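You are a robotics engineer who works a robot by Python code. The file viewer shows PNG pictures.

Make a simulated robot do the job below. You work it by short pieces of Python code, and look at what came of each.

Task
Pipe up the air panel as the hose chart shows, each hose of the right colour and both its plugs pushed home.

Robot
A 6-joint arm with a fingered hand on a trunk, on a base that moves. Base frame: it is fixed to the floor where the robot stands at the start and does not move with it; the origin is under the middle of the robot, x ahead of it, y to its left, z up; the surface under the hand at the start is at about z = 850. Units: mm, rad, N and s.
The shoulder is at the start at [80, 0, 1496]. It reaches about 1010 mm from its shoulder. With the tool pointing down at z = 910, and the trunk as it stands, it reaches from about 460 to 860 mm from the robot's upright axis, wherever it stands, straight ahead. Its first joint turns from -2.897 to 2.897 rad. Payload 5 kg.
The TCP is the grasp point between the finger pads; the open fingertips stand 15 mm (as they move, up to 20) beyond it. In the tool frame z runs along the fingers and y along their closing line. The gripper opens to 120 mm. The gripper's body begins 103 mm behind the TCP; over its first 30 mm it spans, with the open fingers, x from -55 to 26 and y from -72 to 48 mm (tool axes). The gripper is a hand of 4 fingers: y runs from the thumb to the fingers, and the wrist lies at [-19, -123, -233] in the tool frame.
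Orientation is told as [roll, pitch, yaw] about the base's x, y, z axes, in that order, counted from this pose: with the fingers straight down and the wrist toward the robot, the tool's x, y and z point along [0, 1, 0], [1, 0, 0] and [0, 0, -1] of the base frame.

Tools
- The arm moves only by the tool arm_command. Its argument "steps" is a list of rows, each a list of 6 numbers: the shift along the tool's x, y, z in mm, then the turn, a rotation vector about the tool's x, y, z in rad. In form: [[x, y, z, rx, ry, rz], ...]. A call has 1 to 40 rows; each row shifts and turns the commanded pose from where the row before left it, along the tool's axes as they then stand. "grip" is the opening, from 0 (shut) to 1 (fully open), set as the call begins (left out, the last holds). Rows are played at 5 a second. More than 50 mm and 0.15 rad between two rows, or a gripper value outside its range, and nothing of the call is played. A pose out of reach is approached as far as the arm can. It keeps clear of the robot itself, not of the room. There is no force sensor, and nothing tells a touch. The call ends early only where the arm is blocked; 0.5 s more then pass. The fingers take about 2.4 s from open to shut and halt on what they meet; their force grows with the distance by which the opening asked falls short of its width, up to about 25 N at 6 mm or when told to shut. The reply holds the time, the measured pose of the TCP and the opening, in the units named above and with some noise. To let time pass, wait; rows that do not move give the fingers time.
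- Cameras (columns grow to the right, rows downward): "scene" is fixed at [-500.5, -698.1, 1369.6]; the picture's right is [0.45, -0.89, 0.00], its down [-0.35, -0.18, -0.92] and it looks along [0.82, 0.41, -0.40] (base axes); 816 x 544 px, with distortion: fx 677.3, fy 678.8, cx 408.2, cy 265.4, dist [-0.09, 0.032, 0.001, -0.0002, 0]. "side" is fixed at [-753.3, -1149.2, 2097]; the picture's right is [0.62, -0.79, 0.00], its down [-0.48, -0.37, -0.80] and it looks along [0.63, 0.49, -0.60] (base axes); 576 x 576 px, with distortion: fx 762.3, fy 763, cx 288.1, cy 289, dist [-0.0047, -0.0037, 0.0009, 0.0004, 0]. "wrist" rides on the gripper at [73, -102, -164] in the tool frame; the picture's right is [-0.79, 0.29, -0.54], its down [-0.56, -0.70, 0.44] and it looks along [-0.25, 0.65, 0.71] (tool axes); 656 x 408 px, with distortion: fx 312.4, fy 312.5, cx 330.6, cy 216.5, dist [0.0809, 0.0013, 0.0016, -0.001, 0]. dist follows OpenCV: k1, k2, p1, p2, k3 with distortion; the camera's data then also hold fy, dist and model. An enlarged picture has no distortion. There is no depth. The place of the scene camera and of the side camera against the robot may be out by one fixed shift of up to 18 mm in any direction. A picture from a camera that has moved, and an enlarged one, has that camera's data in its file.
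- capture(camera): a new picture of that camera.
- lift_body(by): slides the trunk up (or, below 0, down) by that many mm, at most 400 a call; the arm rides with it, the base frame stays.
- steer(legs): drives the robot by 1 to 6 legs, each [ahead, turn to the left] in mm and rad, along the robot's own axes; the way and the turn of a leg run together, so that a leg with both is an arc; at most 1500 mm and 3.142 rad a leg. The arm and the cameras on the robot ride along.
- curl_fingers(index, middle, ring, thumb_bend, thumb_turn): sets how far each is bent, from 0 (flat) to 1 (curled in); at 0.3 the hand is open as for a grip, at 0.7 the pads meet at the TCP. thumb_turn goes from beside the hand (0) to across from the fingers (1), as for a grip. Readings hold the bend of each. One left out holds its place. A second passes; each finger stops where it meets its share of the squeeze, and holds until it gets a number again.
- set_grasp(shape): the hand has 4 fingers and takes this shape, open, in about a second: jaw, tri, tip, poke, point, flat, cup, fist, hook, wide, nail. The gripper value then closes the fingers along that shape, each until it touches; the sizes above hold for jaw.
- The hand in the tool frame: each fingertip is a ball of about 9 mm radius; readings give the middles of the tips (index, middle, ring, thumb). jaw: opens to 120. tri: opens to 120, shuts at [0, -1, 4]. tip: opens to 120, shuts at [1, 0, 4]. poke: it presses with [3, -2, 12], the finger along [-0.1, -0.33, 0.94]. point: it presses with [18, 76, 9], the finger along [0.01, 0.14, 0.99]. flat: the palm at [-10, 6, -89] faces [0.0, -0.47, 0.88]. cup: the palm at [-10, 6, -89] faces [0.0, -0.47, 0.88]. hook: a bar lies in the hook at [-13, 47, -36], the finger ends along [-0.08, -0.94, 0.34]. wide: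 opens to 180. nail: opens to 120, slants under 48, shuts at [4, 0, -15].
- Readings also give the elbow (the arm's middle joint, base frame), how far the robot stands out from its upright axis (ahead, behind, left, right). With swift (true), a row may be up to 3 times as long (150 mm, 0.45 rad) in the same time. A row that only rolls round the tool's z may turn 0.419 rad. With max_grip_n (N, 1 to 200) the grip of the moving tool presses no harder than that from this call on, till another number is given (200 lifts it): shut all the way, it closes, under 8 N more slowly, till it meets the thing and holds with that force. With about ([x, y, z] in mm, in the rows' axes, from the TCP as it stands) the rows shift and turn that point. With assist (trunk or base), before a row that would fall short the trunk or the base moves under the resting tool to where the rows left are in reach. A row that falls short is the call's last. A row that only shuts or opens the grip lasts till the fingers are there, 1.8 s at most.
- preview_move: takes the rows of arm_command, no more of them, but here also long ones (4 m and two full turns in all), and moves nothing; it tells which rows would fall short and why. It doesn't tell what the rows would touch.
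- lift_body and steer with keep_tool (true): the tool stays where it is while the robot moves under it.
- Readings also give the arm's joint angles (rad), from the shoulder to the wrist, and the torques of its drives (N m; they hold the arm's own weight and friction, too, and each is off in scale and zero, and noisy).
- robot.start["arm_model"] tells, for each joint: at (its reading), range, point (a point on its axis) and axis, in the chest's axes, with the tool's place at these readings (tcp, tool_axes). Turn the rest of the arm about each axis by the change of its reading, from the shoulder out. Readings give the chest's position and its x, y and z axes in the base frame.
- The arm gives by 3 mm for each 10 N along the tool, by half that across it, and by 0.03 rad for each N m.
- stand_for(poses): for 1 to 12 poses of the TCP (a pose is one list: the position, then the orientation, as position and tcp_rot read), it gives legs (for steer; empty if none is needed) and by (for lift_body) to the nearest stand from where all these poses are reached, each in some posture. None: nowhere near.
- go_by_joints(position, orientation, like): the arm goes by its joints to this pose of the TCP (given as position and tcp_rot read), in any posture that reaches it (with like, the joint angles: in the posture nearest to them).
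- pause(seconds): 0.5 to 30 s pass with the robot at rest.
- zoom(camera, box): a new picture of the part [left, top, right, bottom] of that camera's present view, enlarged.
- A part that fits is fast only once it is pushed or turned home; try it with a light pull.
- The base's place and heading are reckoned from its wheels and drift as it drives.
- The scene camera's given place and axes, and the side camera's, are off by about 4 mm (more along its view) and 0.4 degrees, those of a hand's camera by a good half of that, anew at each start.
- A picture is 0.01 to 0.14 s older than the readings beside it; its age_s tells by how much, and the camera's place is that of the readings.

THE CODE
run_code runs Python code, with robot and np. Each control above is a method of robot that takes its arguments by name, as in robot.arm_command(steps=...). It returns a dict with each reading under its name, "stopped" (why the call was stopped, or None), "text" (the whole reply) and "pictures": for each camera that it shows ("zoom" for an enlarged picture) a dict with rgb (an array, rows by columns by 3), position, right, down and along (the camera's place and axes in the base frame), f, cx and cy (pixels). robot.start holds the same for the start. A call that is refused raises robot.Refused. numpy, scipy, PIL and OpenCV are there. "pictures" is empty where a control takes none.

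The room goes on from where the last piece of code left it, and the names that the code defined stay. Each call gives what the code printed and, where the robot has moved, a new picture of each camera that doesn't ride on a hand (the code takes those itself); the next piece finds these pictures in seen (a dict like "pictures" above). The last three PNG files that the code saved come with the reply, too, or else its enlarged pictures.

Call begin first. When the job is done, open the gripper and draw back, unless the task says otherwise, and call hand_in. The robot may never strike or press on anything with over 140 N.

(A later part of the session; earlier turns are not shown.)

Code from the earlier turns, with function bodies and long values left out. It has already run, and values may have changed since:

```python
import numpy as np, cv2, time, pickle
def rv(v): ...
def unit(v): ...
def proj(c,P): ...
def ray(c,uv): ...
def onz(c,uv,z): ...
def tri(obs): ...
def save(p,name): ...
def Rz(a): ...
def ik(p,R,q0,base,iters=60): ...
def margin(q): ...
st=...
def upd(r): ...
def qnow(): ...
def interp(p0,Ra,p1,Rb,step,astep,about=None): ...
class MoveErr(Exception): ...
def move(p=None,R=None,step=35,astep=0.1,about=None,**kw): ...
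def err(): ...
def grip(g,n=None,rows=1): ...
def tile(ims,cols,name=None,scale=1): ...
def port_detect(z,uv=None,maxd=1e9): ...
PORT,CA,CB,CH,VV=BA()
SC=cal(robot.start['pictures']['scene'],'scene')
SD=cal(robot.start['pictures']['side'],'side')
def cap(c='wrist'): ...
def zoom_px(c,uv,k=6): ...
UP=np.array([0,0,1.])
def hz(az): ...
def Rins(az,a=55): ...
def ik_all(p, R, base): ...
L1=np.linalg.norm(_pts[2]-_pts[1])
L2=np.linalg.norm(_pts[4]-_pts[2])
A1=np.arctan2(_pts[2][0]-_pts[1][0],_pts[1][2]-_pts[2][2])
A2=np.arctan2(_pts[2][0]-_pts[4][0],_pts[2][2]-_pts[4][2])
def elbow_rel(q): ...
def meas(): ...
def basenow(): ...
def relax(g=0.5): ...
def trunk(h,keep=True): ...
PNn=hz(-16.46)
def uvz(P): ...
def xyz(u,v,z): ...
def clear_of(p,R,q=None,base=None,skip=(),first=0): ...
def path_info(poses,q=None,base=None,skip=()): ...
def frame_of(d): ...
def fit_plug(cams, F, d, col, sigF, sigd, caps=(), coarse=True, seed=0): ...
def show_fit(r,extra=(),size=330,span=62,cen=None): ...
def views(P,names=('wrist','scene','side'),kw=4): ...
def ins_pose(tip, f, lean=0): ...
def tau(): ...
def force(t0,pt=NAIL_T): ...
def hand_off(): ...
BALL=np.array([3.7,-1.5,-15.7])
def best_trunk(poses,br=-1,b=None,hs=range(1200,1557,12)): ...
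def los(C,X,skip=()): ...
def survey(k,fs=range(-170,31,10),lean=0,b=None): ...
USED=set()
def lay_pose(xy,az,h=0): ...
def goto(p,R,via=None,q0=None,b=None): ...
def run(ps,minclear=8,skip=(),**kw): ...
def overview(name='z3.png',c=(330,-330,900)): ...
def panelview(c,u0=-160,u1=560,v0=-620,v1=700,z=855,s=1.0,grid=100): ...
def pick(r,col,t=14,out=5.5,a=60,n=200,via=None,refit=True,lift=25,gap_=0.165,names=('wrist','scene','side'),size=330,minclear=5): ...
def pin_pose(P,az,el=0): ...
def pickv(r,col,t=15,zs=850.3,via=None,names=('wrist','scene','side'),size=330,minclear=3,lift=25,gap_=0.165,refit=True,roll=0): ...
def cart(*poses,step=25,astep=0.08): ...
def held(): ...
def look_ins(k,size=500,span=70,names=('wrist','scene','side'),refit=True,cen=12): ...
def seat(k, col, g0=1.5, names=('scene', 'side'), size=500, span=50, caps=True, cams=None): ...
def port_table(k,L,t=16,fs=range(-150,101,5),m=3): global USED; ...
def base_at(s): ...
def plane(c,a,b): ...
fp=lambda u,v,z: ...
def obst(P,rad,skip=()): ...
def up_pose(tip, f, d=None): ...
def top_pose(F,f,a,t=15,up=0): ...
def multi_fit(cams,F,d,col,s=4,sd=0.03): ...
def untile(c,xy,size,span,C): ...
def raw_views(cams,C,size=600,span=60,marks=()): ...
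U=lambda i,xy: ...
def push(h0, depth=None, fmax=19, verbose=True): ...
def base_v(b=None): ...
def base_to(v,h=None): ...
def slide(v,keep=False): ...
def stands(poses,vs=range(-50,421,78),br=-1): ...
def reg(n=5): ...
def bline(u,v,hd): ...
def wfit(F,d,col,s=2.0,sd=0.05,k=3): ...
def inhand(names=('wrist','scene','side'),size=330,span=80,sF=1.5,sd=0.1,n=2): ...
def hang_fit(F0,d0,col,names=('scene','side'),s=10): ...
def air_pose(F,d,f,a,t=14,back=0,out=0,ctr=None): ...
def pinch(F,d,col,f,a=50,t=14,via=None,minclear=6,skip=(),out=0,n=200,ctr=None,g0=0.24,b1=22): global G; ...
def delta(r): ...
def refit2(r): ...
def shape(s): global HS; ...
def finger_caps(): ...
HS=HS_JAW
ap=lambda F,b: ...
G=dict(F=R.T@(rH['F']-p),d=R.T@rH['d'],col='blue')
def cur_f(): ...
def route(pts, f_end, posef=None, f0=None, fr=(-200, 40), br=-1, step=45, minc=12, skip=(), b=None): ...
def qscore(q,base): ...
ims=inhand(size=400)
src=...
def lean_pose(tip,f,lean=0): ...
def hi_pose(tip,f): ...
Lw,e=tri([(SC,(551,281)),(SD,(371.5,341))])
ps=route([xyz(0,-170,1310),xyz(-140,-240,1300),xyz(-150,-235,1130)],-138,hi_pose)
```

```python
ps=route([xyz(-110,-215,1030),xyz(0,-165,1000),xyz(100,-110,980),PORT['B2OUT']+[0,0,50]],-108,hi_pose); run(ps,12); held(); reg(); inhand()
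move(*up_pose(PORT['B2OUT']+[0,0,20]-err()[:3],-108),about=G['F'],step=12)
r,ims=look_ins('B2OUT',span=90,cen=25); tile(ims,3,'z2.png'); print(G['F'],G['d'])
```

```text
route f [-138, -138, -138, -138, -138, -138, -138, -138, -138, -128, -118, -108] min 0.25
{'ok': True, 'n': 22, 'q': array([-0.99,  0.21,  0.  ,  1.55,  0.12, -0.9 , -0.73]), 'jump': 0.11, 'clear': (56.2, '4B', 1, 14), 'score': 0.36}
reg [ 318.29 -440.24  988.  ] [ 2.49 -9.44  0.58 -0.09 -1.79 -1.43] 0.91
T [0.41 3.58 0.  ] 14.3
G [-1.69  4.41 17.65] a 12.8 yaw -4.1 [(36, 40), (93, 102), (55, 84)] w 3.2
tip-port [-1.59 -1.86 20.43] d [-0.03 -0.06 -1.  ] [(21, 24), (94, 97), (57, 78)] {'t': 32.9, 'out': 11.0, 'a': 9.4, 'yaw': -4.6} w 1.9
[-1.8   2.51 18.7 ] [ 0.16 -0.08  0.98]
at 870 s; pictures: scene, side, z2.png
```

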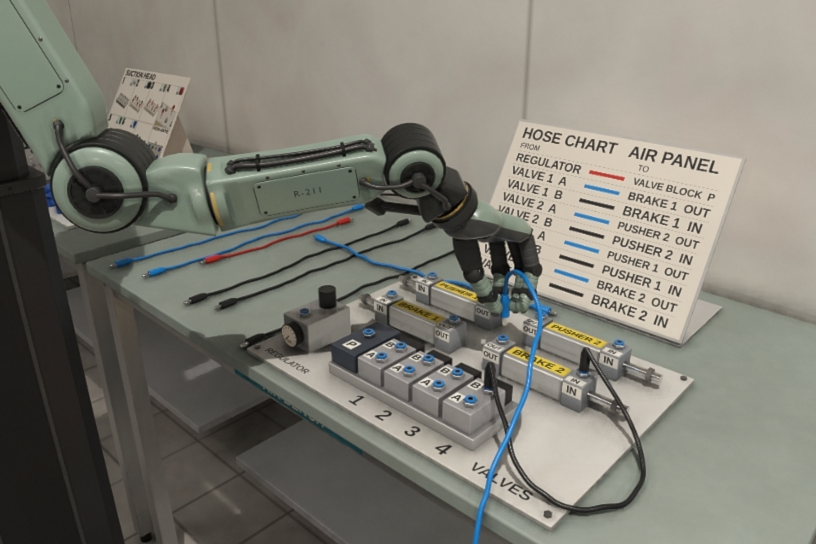

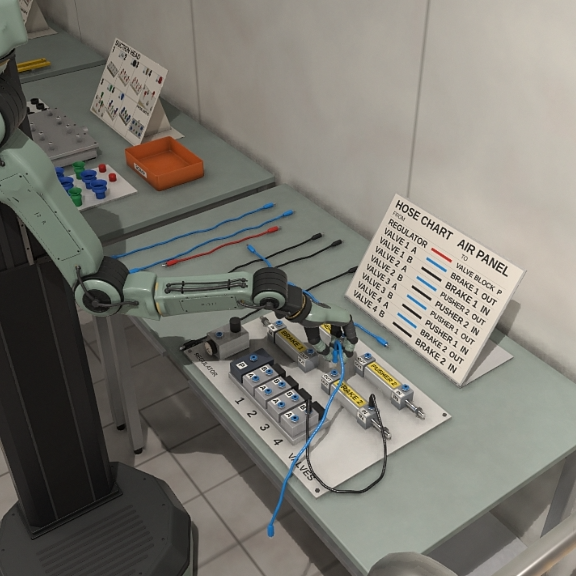

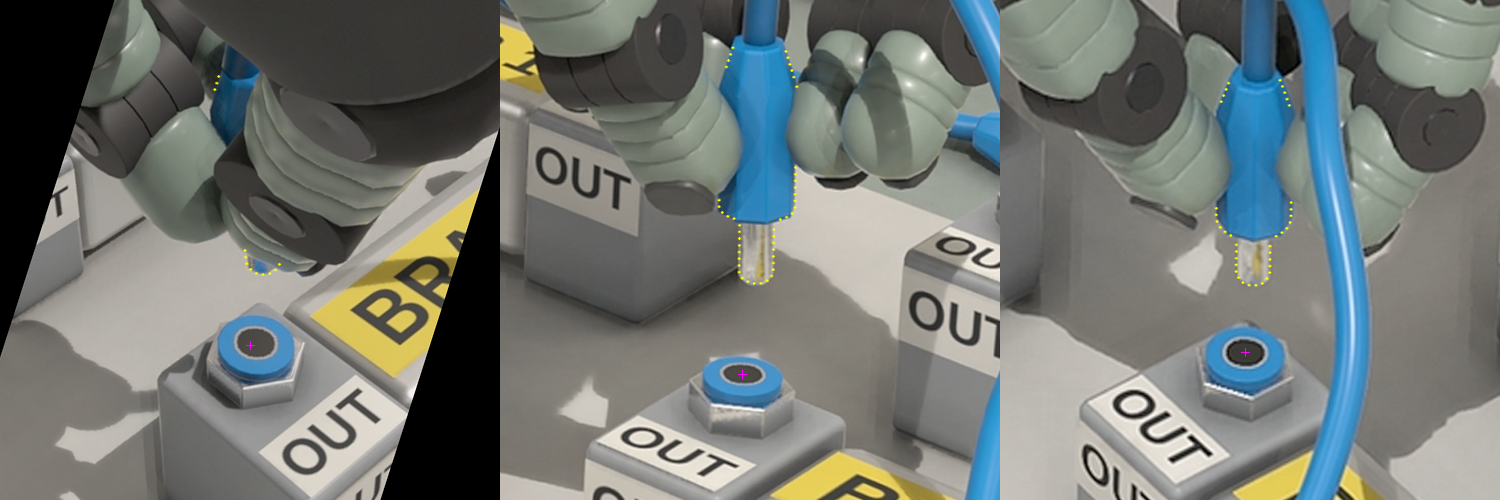

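```python
src='''
def look_ins(k,size=450,span=80,names=('wrist','scene','side'),cen=22,sF=1.5,sd=0.07,n=2):
    p,R=meas(); F=p+R@G['F']; d=R@unit(G['d']); cams=views(PORT[k]+[0,0,cen-4],names); caps=finger_caps()
    if names[0]=='wrist':
        c=cams[0]; u=proj(c,PORT[k]); D=np.linalg.norm(PORT[k]-c['position']); o=port_detect(c,u,4*c['f']/D)
        if o is not None:
            e=PORT[k]-c['position']; rr=ray(c,o[0]); st.woff=e-(e@rr)*rr
        elif getattr(st,'wk',None)!=k: st.woff=np.zeros(3)
        st.wk=k; c['position']=c['position']+st.woff; print('woff',st.woff,o is not None,end=' ')
    rs=[fit_plug(cams,F,d,G['col'],np.eye(3)*sF,frame_of(d)[:,:2]*sd,caps,seed=j) for j in range(n)]; r=max(rs,key=lambda r:sum(a-0.5*(b-a) for a,b in r['q']))
    G['F']=R.T@(r['F']-p); G['d']=R.T@r['d']; G['r']=r; d=G['d']
    print('tip-port',r['tip']-PORT[k],'d',r['d'],r['q'],'G',G['F'],'a %.1f yaw %.1f'%(np.degrees(np.arctan2(d[0],d[2])),np.degrees(np.arcsin(d[1]))),'w',st.r['gripper_width'])
    return r,show_fit(r,[PORT[k]],size=size,span=span,cen=PORT[k]+[0,0,cen])
def align(k,r,h,gain=1.0,dt=None):
    dt=-UP if dt is None else dt; w=rv(np.cross(r['d'],dt)*gain); R=w@st.R; p=PORT[k]+[0,0,h]+w@(st.p-r['tip'])
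    move(p,R,step=9,astep=0.05,about=G['F']+14.1*unit(G['d']))
def reach_ok(dz=-32):
    i=path_info(interp(st.p,st.R,st.p+[0,0,dz],st.R,8,0.1)); return i['ok'] and i['score']>0
'''
exec(src); open('libV.py','w').write(src)
r,i0=look_ins('B2OUT'); align('B2OUT',r,11); r,i1=look_ins('B2OUT'); align('B2OUT',r,4,0.7); r,i2=look_ins('B2OUT'); print(reach_ok()); tile(i1+i2,3,'z2.png')
```

```text
woff [ 0.69  0.83 -0.36] True tip-port [-3.89 -5.23 20.35] d [-0.15 -0.18 -0.97] [(7, 11), (89, 99), (48, 90)] G [-3.43  2.35 19.51] a 0.4 yaw -8.6 w 1.9
woff [ 0.67  1.48 -0.56] True tip-port [ 1.04  0.05 10.5 ] d [-0.02  0.   -1.  ] [(8, 10), (78, 86), (43, 68)] G [-3.48  4.86 20.28] a -0.0 yaw -9.9 w 0.4
woff [ 0.67  1.48 -0.56] False tip-port [-0.42  0.42  2.78] d [-0.08 -0.02 -1.  ] [(9, 11), (70, 87), (60, 70)] G [-3.03  4.48 19.65] a -2.4 yaw -13.1 w 0.4
True
at 882 s; pictures: scene, side, z2.png
```

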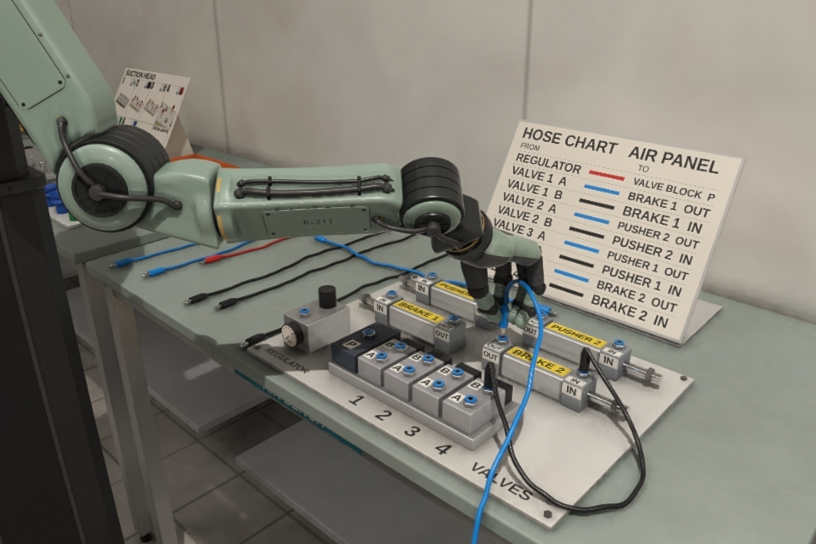

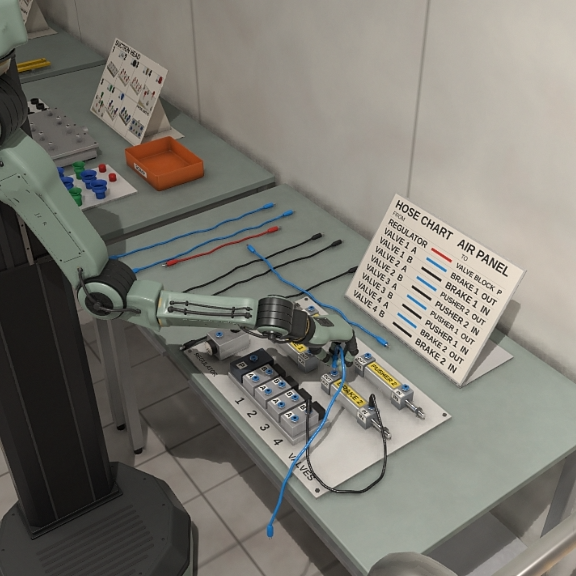

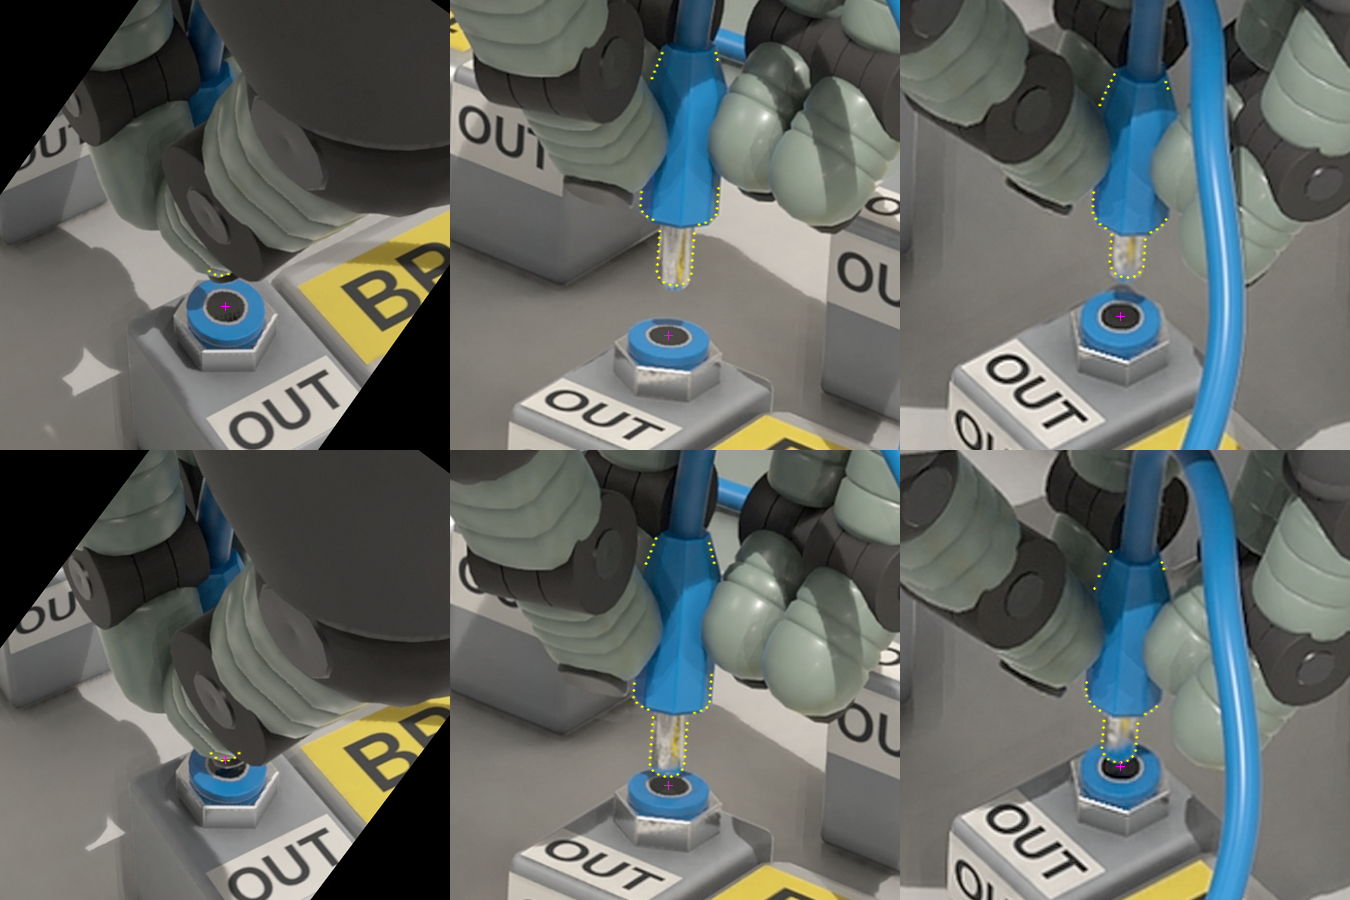

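```python
src='''
def push(h0,depth=None,fmax=19,n2=200,verbose=True):
    pt=G['F']-14*unit(G['d']); zt=lambda:(meas()[0]+meas()[1]@pt)[2]
    z0=zt(); move(st.p+[0,0,-1.0]); t0=tau(); log=[]; ok=False; firm=False
    for i in range(22):
        kw={}
        if not firm and log and log[-1][0]>4.5: kw=dict(grip=0,max_grip_n=n2); firm=True
        move(st.p+[0,0,-2.0 if not log or log[-1][1]<13 else -1.3],tol=14,**kw); f=force(t0,pt); dep=z0-zt()-h0
        log.append((round(float(dep),1),round(float(f[2]),1),round(float(f[0]),1),round(float(f[1]),1),st.r['gripper_width']))
        if dep<4 and f[2]>8: print('caught at the mouth'); break
        if depth is not None and dep>=depth: ok=True; break
        if f[2]>fmax or np.linalg.norm(err()[:3])>8.6: ok=dep>11; break
        if dep>18.5: print('went too far'); break
    if verbose: print(log)
    st.t0=t0; return ok
'''
exec(src); open('libM.py','w').write(src)
print(push(2.8))
r,ims=seat('B2OUT','blue',1.0,size=450,span=70); tile(ims,2,'z2.png')
```

```text
[(0.2, 0.2, -0.1, -0.0, 0.4), (1.6, 0.5, 0.1, -0.4, 0.4), (2.9, 2.2, -0.7, 0.2, 0.4), (3.8, 4.6, -1.6, -0.0, 0.0), (6.5, 5.9, -0.4, -0.2, 1.4), (7.7, 5.8, -2.9, -0.9, 0.0), (8.1, 8.2, -4.2, -0.2, 0.0), (8.5, 11.3, -4.5, 0.6, 0.0), (9.7, 14.2, -5.6, 1.5, 0.0), (10.2, 16.3, -5.6, 2.1, 0.0), (11.5, 16.8, -5.8, 2.3, 0.0), (11.3, 18.8, -6.3, 3.1, 0.4), (11.1, 20.7, -6.9, 3.6, 0.5)]
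True
B2OUT gap 0.89 tilt [-4.97 -0.66] off [0.02 0.  ]
at 892 s; pictures: scene, side, z2.png
```

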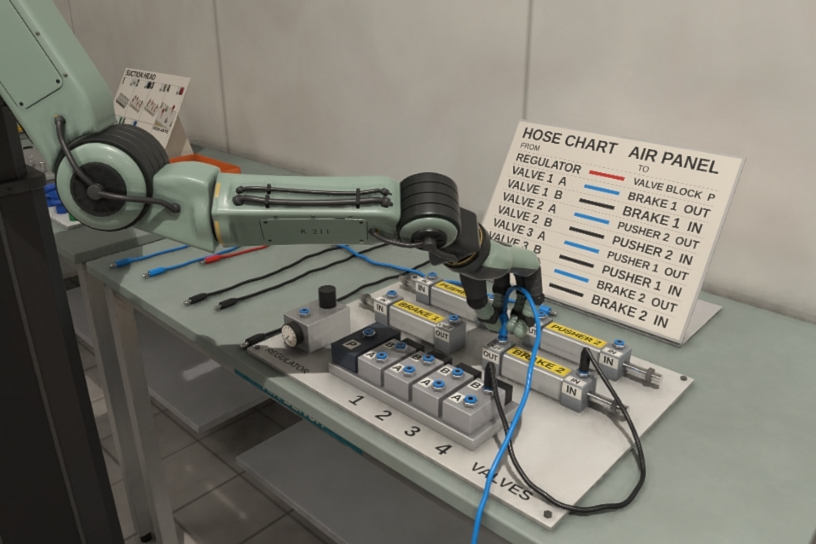

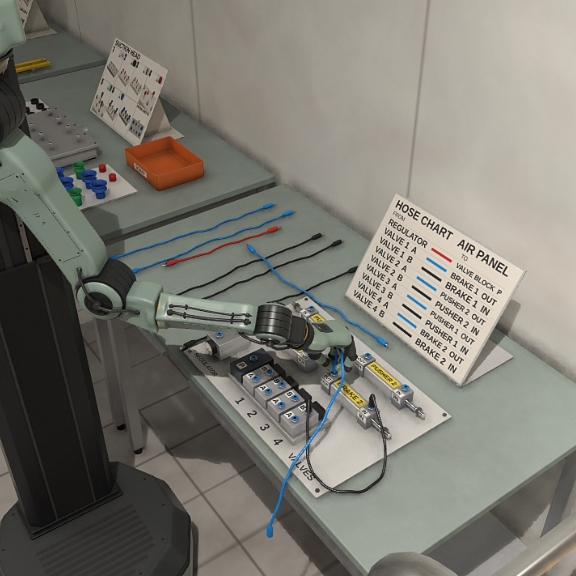

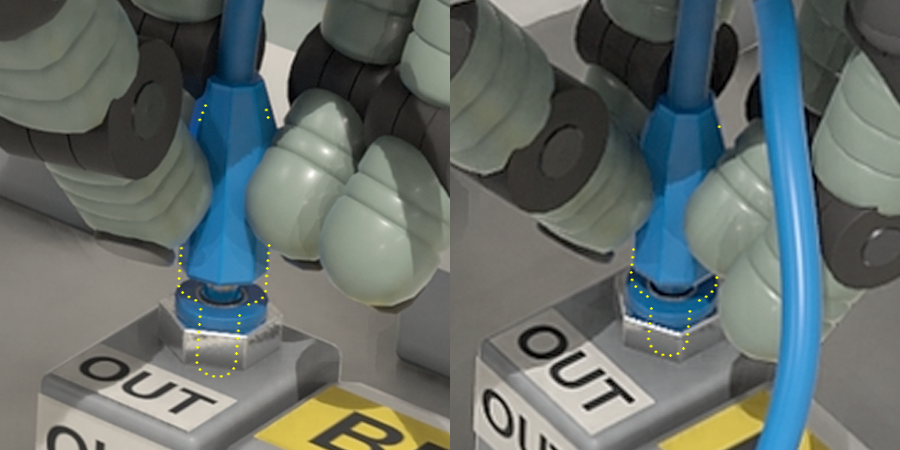

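```python
src='''
def press(fmax=19,n=10,t0=None,lat=0.22):
    t0=st.t0 if t0 is None else t0; pt=G['F']-14*unit(G['d']); zt=lambda:(meas()[0]+meas()[1]@pt)[2]; z0=zt(); f=force(t0,pt); log=[]
    for i in range(n):
        l=f[:2]*max(0,1-1.5/max(np.linalg.norm(f[:2]),1e-6))*lat
        move(st.p+[l[0],l[1],-1.3],tol=14); f=force(t0,pt); log.append((round(float(z0-zt()),1),round(float(f[2]),1),round(float(f[0]),1),round(float(f[1]),1)))
        if f[2]>fmax or np.linalg.norm(err()[:3])>8.6: break
    print(log)
def seat_view(k,names=('scene','side'),size=450,span=55):
    cams=views(PORT[k]+[0,0,14],names); r=dict(F=PORT[k]+[0,0,0.5],d=-UP,cams=cams,caps=())
    return show_fit(r,[PORT[k]+[0,0,31.5]],size=size,span=span,cen=PORT[k]+[0,0,14])
'''
exec(src); open('libW.py','w').write(src)
move(st.p+[-1.8,0.8,4.5],tol=14); print(force(st.t0,G['F']-14*G['d']),err()[:3])
press(); tile(seat_view('B2OUT'),2,'z2.png')
```

```text
[-1.46 -0.13 11.34] [ 1.87 -1.65  5.36]
[(0.3, 14.5, -4.8, 0.3), (0.4, 15.2, -2.4, 1.5), (4.7, 13.1, -2.5, -0.3), (6.2, 12.0, -1.5, 0.2), (6.3, 15.4, -2.3, 1.4), (6.4, 16.2, -1.8, 0.0), (6.6, 19.1, -3.0, 0.9)]
at 897 s; pictures: scene, side, z2.png
```

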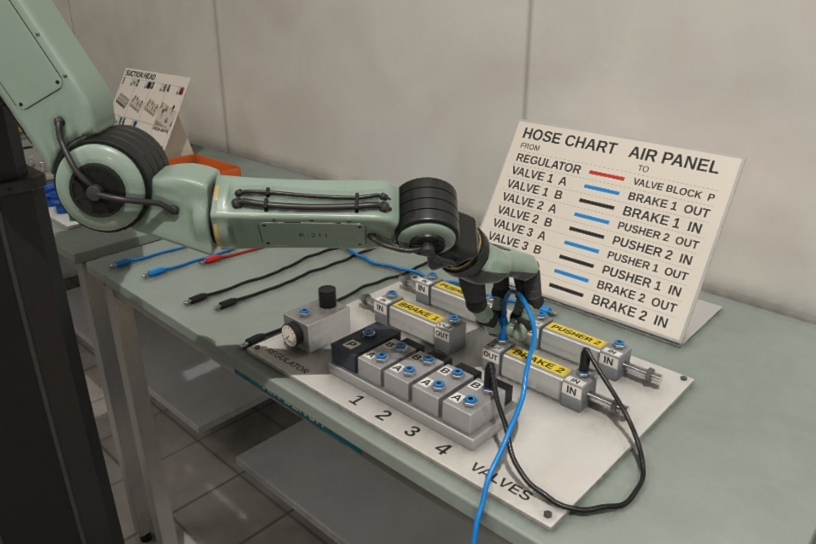

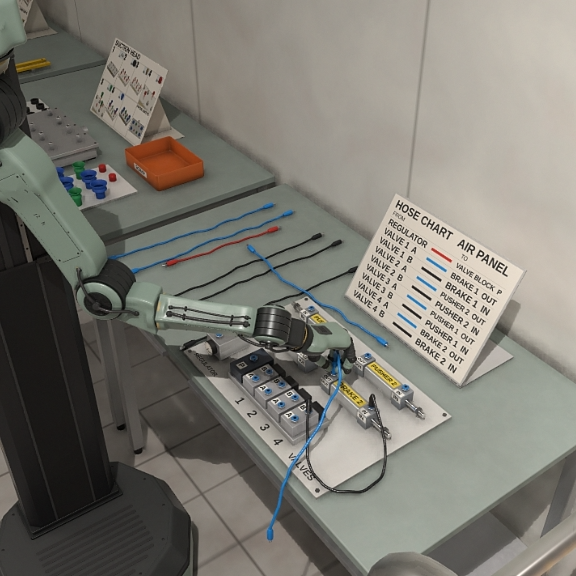

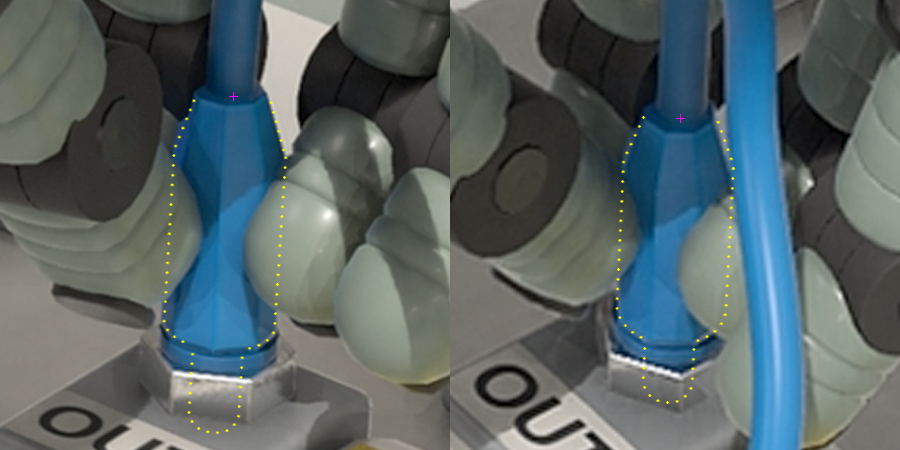

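```python
src='''
def release(k,f,g=0.24,up=18,back=45,up2=70):
    e=err()[:3]; move(st.p+e*0.8,tol=14); grip(g,n=200,rows=5); relax(0.7)
    move(st.p+[0,0,up]-hz(f)*5,step=9); move(st.p+[0,0,25]-hz(f)*back,step=18); move(st.p+[0,0,up2],step=25); USED.add(k)
'''
exec(src); open('libX.py','w').write(src)
release('B2OUT',-108)
upd(robot.pause(seconds=2)); ims=seat_view('B2OUT',size=400)
c1=cap('scene'); c2=cap('side'); tile(ims+[zoom_px('side',(275,510),5)],3,'z2.png')
```

```text
at 904 s; pictures: scene, side, z2.png
```

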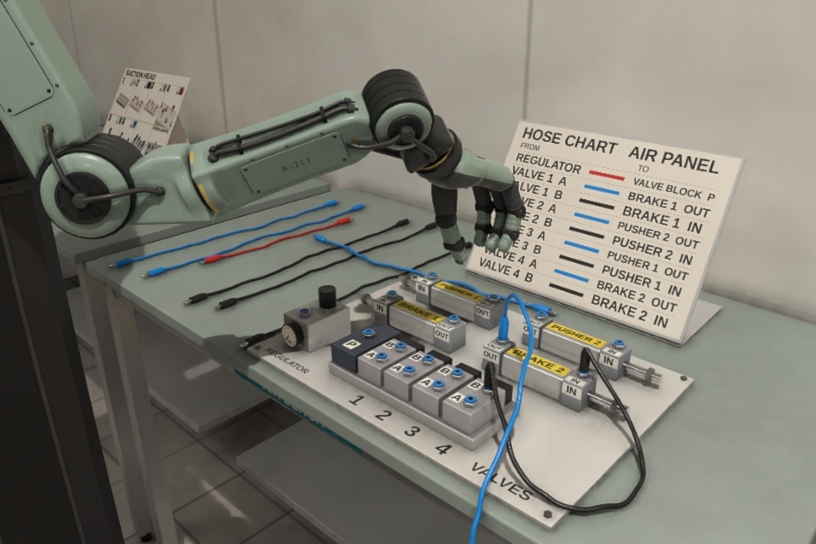

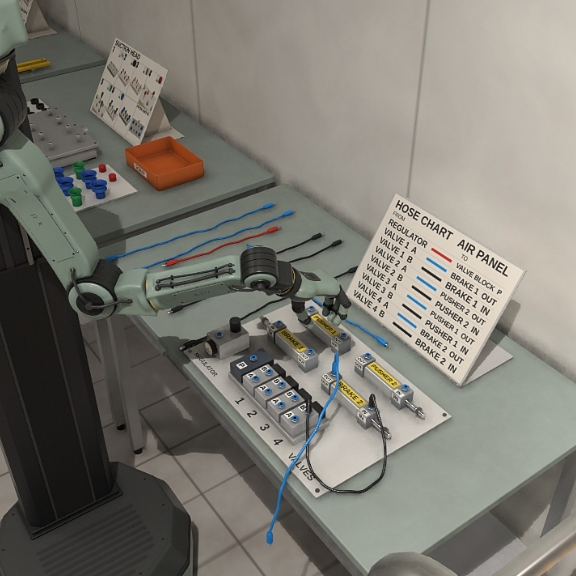

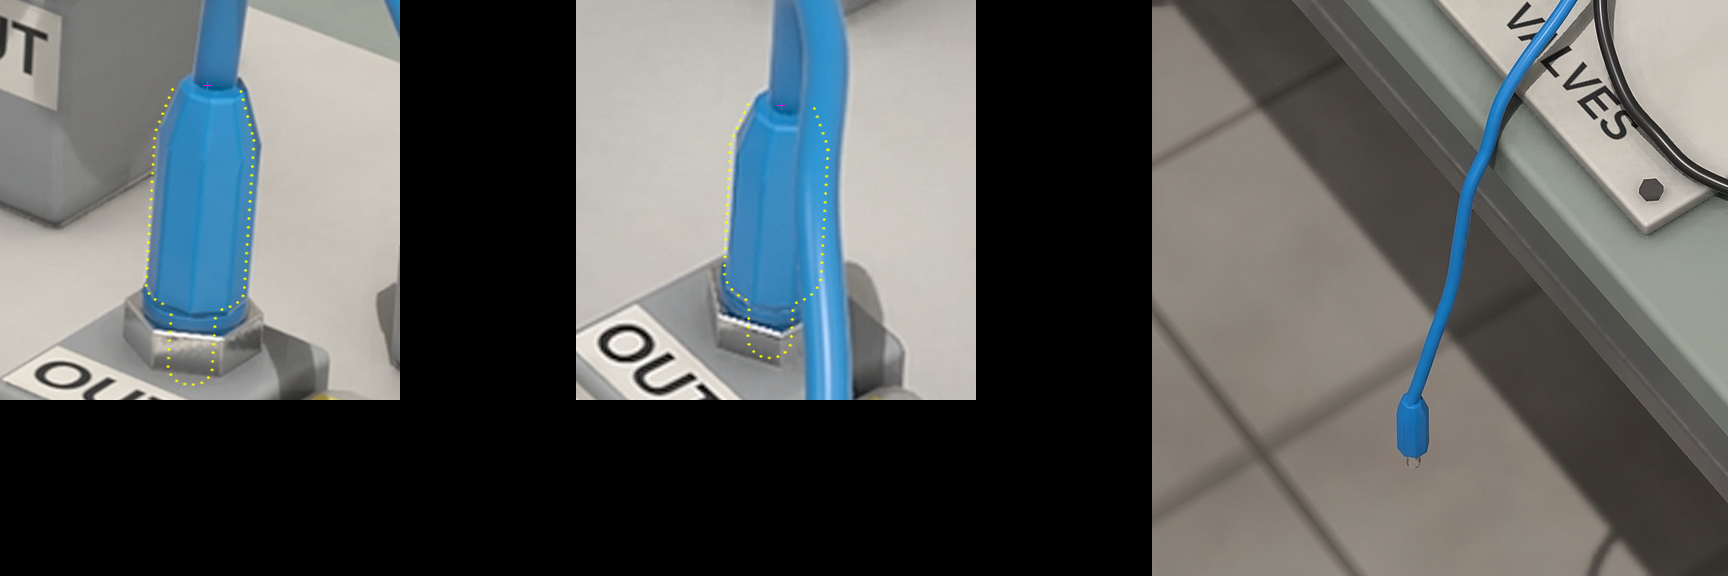

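```python
shape('nail'); grip(0.2,rows=3)
for z in (740,760,780,800): print(uvz(onz(SD,(269.5,541),z)))
F0=onz(SD,(269.5,541),770)
def npose(F,f,a=87,t=15,back=0,out=3.5): return air_pose(F,-UP,f,a,t,back,out,BALL)
print(stands([npose(F0,-72,back=b) for b in (0,100)]+[npose(PORT['4A'],-78,back=0),npose(PORT['4A']+[0,0,80],-78)],vs=(260,350,420)))
p,R=npose(F0+[0,0,20]-20*PNn,-72,back=110)
ps=goto(p,R,via=[(xyz(-60,-60,1080),Rins(-100,40)),(xyz(-200,-200,960),Rins(-85,75))],b=basenow()[:3]+(1400,)); print(qnow())
```

```text
[-147.74 -266.1   740.  ]
[-155.31 -277.66  760.  ]
[-162.88 -289.22  780.  ]
[-170.45 -300.78  800.  ]
v260 -0.02@1214 | v350 0.07@1190 | v420 0.12@1358
[-0.89  0.26  0.    1.64  0.48 -1.24 -0.65]
at 908 s; pictures: scene, side
```

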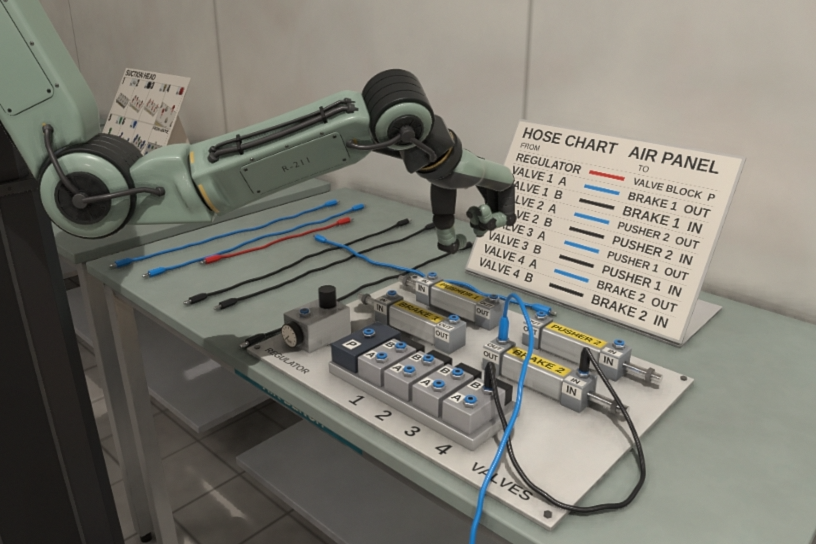

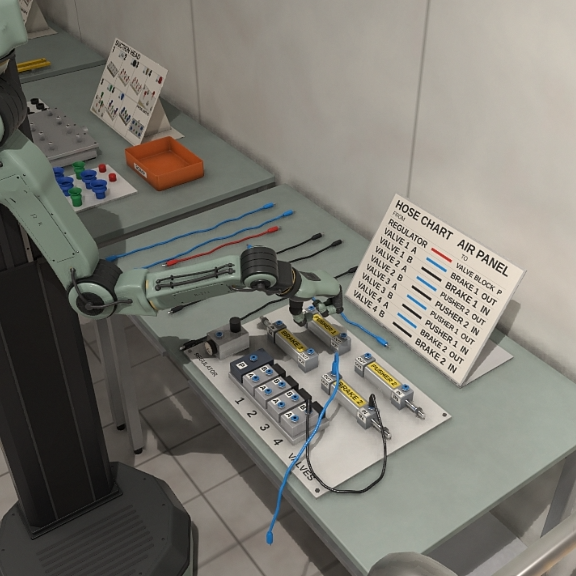

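```python
for f in (-95,-85,-72,-60):
    for a in (87,78):
        print('pick',f,a,stands([npose(F0,f,a,back=b) for b in (0,80)],vs=(280,350,420)),clear_of(*npose(F0,f,a)))
for f in (-85,-78,-70,-60):
    print('4A',f,stands([npose(PORT['4A']+[0,0,h],f) for h in (-8,80)],vs=(280,350,420)),clear_of(*npose(PORT['4A'],f),skip=('4A',)))
b=base_to(420)[0]
for h in (1190,1250,1300,1350,1400):
    bb=b[:3]+(h,); print(h,[(np.round(q,2).tolist(),round(float(qscore(q,bb)),2)) for P in (npose(F0,-80),npose(PORT['4A'],-78)) for q in ik_all(*P,bb) if q[5]<0])
```

```text
pick -95 87 v280 0.19@1478 | v350 0.32@1430 | v420 0.33@1406 (14.2, 'table', 4)
pick -95 78 v280 0.22@1526 | v350 0.27@1478 | v420 0.46@1190 (14.1, 'table', 4)
pick -85 87 v280 0.28@1478 | v350 0.35@1430 | v420 0.20@1382 (22.3, 'table', 4)
pick -85 78 v280 0.29@1502 | v350 0.28@1190 | v420 0.36@1190 (22.2, 'table', 4)
pick -72 87 v280 0.30@1430 | v350 0.25@1406 | v420 0.14@1358 (34.6, 'table', 4)
pick -72 78 v280 0.23@1190 | v350 0.29@1190 | v420 0.22@1190 (34.3, 'table', 4)
pick -60 87 v280 0.26@1406 | v350 0.14@1358 | v420 0.07@1310 (43.2, 'table', 2)
pick -60 78 v280 0.24@1190 | v350 0.19@1190 | v420 0.09@1190 (43.2, 'table', 2)
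4A -85 v280 0.06@1238 | v350 0.24@1262 | v420 0.44@1286 (2.9, '2A', 7)
4A -78 v280 0.08@1238 | v350 0.27@1262 | v420 0.44@1262 (1.7, '2A', 7)
4A -70 v280 0.12@1238 | v350 0.34@1286 | v420 0.44@1238 (4.4, '2A', 7)
4A -60 v280 0.24@1262 | v350 0.38@1238 | v420 0.48@1190 (6.9, '3A', 4)
1190 [([-0.02, 0.25, 0.0, 1.47, 1.45, -1.12, -2.92], 0.05), ([-0.43, 0.14, 0.0, 2.08, 0.94, -0.96, -2.24], 0.46)]
1250 [([-0.02, 0.26, 0.0, 1.28, 1.54, -1.1, -3.12], -0.15), ([-0.43, 0.07, 0.0, 1.97, 1.06, -0.86, -2.43], 0.54)]
1300 [([-0.02, 0.29, 0.0, 1.09, 1.62, -1.1, 2.98], -0.01), ([-0.43, 0.04, 0.0, 1.85, 1.18, -0.8, -2.61], 0.36)]
1350 [([-0.02, 0.36, 0.0, 0.82, 1.72, -1.12, 2.76], 0.21), ([-0.43, 0.02, 0.0, 1.73, 1.32, -0.75, -2.81], 0.17)]
1400 [([-0.43, 0.02, 0.0, 1.58, 1.48, -0.73, -3.02], -0.05)]
at 908 s; pictures: none, as the robot has not moved
```

```python
src='''
def stands(poses,vs=range(-50,421,78),br=-1):
    return ' | '.join('v%d %.2f@%d'%(v,*best_trunk(poses,br,base_to(v)[0],range(1046,1557,24))) for v in vs)
def npose(F,f,a=87,t=15,back=0,out=3.5): return air_pose(F,-UP,f,a,t,back,out,BALL)
def trunk_ok(h,p=None,R=None):
    p=st.p if p is None else p; R=st.R if R is None else R; b=basenow(); q=qnow(); s=9; c=9e9
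    for x in np.linspace(b[3],h,12):
        bb=b[:3]+(x,); q,ok=ik(p,R,q,bb)
        if not ok: return False,x
        s=min(s,qscore(q,bb)); c=min(c,clear_of(p,R,q,bb,first=len(HS))[0])
    return round(float(s),2),c
def trunk2(h):
    o=trunk_ok(h); print('trunk',h,o)
    if o[0] is False or o[0]<-0.02 or o[1]<20: raise MoveErr('trunk refused')
    while abs(min(h,1558)-basenow()[3])>6: trunk(float(np.clip(h,basenow()[3]-390,basenow()[3]+390)))
def line(*poses,step=30,astep=0.1):
    ps=[]; cur=(st.p,st.R)
    for v in poses: ps+=interp(*cur,*v,step,astep); cur=v
    return ps
'''
exec(src); open('libY.py','w').write(src)
slide(420,keep=True); reg()
print(stands([npose(F0,-85,85,back=b) for b in (0,80)],vs=(420,)))
run(line((xyz(-60,-90,1080),Rins(-105,40)),(xyz(-190,-190,1000),Rins(-100,65))),20)
trunk2(1280)
run(line((xyz(-200,-200,900),Rins(-90,80))),20)
trunk2(1140)
run(line(npose(F0+[0,0,10]-15*PNn,-85,85,back=75)),15)
save(cap(),'z1.png')
```

```text
[-41.5, 183.2, -1.886] None 
reg [ 328.42 -394.88 1032.6 ] [ 0.35 -0.23 -0.5   1.36  0.84 -0.1 ] 0.05
T [1.97 4.59 0.  ] 13.8
v420 0.48@1070
{'ok': True, 'n': 15, 'q': array([-0.11, -0.09,  0.  ,  1.68,  1.04, -0.79, -2.46]), 'jump': 0.21, 'clear': (111.3, 'B2OUT', 0, 0), 'score': 0.26}
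trunk 1280 (0.24, 197.0)
{'ok': True, 'n': 4, 'q': array([ 0.02, -0.02,  0.  ,  1.97,  1.19, -1.09, -2.53]), 'jump': 0.22, 'clear': (80.7, 'table', 4, 3), 'score': 0.3}
trunk 1140 (0.3, 206.6)
{'ok': True, 'n': 4, 'q': array([ 0.05,  0.08,  0.  ,  1.92,  1.29, -1.17, -2.58]), 'jump': 0.12, 'clear': (64.5, 'table', 4, 1), 'score': 0.37}
at 923 s; pictures: scene, side, z1.png
```

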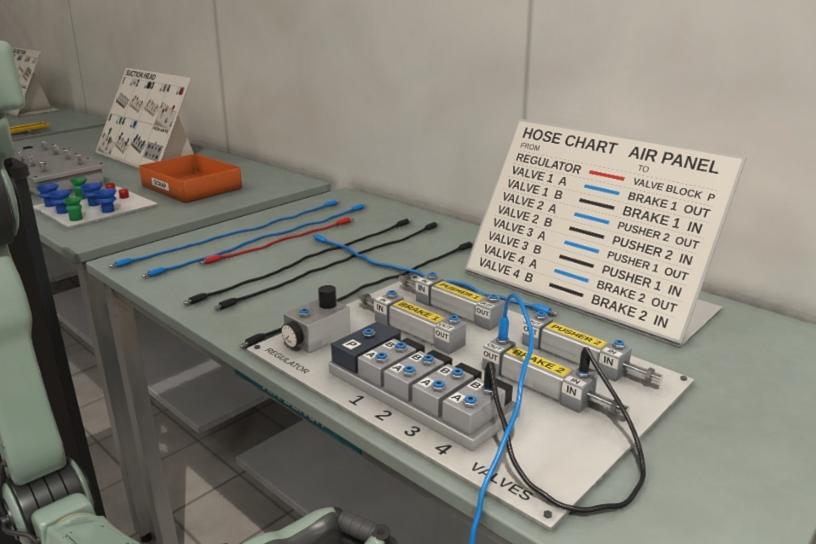

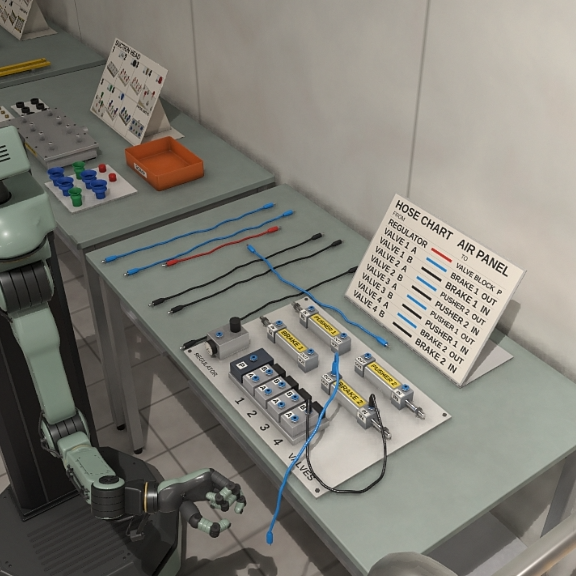

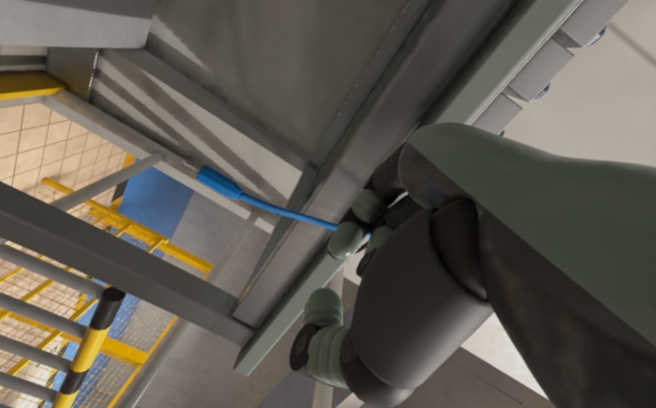

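```python
w=cap(); F0,e=tri([(SD,(269.5,542)),(w,(200,173))]); print(uvz(F0),e)
rH=hang_fit(F0,-UP,'blue',names=('wrist','side'),s=2); tile(show_fit(rH,size=400,span=110),2,'z1.png')
for f in (-85,-72,-60): print(f,stands([npose(rH['F'],f,85,back=b) for b in (0,60)],vs=(420,)),clear_of(*npose(rH['F'],f,85)))
```

```text
[-131.28 -240.98  693.85] [0.51 0.51]
[  -4.53 -514.92  694.56] [-130.38 -239.92  694.56] [-0.  0. -1.] [(168, 187), (98, 119)]
-85 v420 0.43@1046 (-6.4, 'table', 4)
-72 v420 0.31@1046 (5.8, 'table', 4)
-60 v420 0.21@1046 (14.5, 'table', 2)
at 923 s; pictures: z1.png
```

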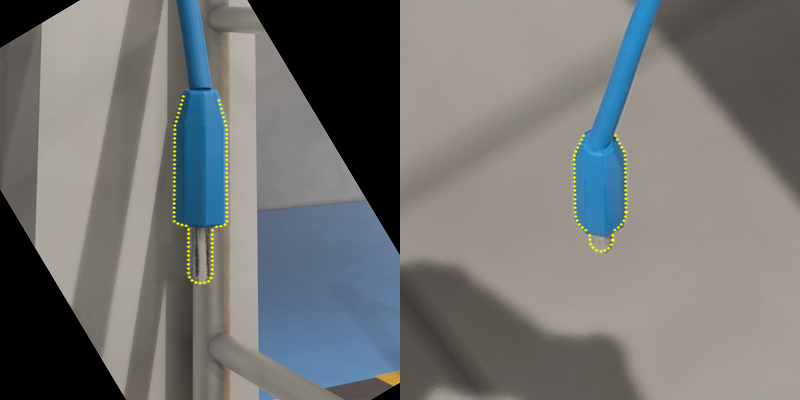

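```python
trunk2(1045); f=-70
F=rH['F']; run(line(npose(F-10*PNn,f,89,back=70),npose(F,f,89,back=28),step=20),3); upd(robot.pause(seconds=0.5))
r=hang_fit(F,-UP,'blue',names=('wrist','side'),s=1.5); F=r['F']; relax(0.6)
move(*npose(F-err()[:3],f,89),step=8)
p,R=meas(); G=dict(F=R.T@(F-p),d=R.T@-UP,col='blue'); ims=inhand(names=('wrist','side'),size=500); print(hand_off(),G['F'],st.r['fingertips'])
tile(ims,2,'z1.png')
```

```text
trunk 1045 (0.39, 209.9)
{'ok': True, 'n': 8, 'q': array([ 0.  ,  0.21,  0.  ,  1.71,  1.46, -1.32, -2.77]), 'jump': 0.1, 'clear': (24.5, 'table', 4, 7), 'score': 0.2}
[  -4.79 -515.17  694.32] [-130.55 -240.23  694.32] [-0.02 -0.01 -1.  ] [(112, 164), (112, 120)]
G [ 19.57  -3.02 -12.03] a 88.8 yaw 0.4 [(135, 137), (76, 87)] w 24.5
{'t': 15.9, 'out': 3.3, 'a': 88.8, 'yaw': 0.4} [ 19.57  -3.02 -12.03] [[3.8, 21.5, -15.5], [-11.0, -4.8, -56.3], [-32.1, -8.3, -65.2], [2.3, -21.4, -15.5]]
at 929 s; pictures: scene, side, z1.png
```

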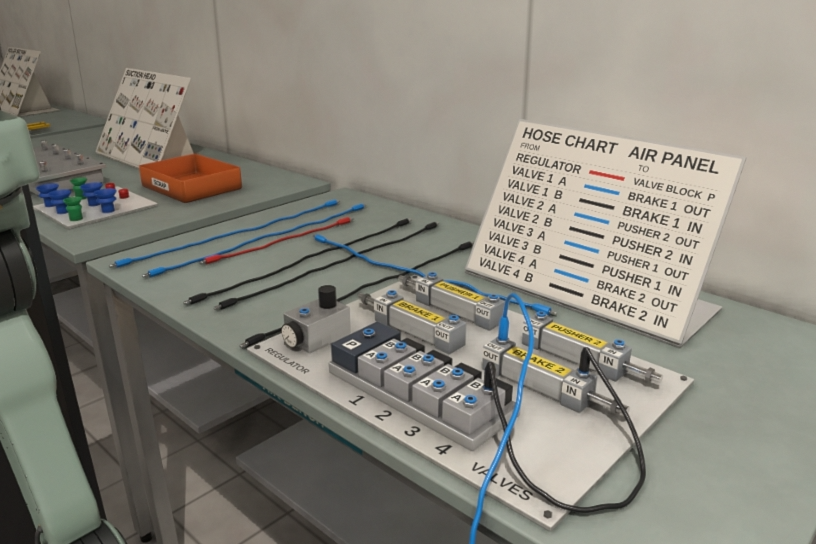

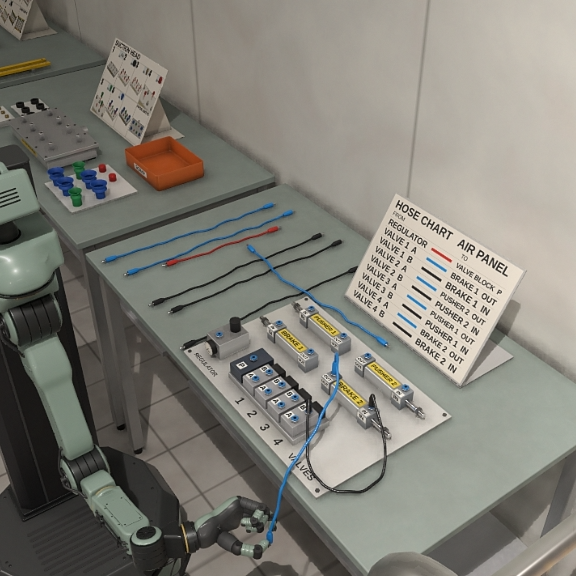

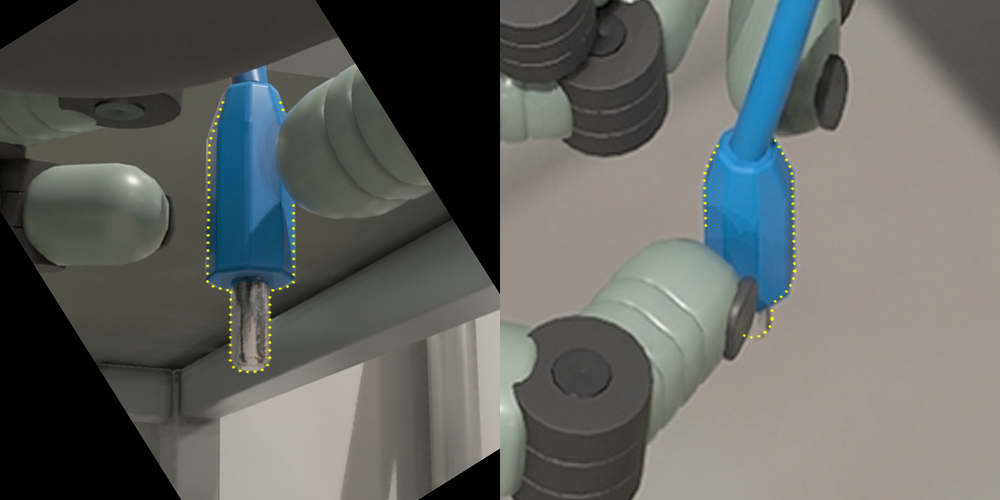

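```python
grip(0,n=5,rows=9); w1=st.r['gripper_width']; grip(0,n=15,rows=4); inhand(names=('wrist','side')); print(w1,st.r['gripper_width'],hand_off()); held()
run(cart(ins_pose(xyz(-165,-245,730),-70),ins_pose(xyz(-165,-260,830),-75),step=20),8); held()
trunk2(1230)
run(cart(ins_pose(xyz(-140,-265,930),-80),ins_pose(xyz(-60,-230,975),-80),step=20),8); held(); print(st.r['gripper_width'])
overview(c=xyz(20,-200,930))
```

```text
G [20.2  -3.04 -8.31] a 83.6 yaw -2.3 [(108, 113), (70, 92)] w 3.6
4.8 3.6 {'t': 17.2, 'out': 5.5, 'a': 83.6, 'yaw': -2.3}
{'ok': True, 'n': 10, 'q': array([ 0.02,  0.43,  0.  ,  1.91,  1.28, -1.37, -2.23]), 'jump': 0.07, 'clear': (16.6, 'table', 4, 0), 'score': 0.25}
trunk 1230 (0.25, 209.2)
{'ok': True, 'n': 11, 'q': array([-0.25,  0.31,  0.  ,  1.99,  1.02, -1.12, -2.16]), 'jump': 0.06, 'clear': (43.3, 'table', 4, 0), 'score': 0.31}
3.6
at 941 s; pictures: scene, side, z3.png
```

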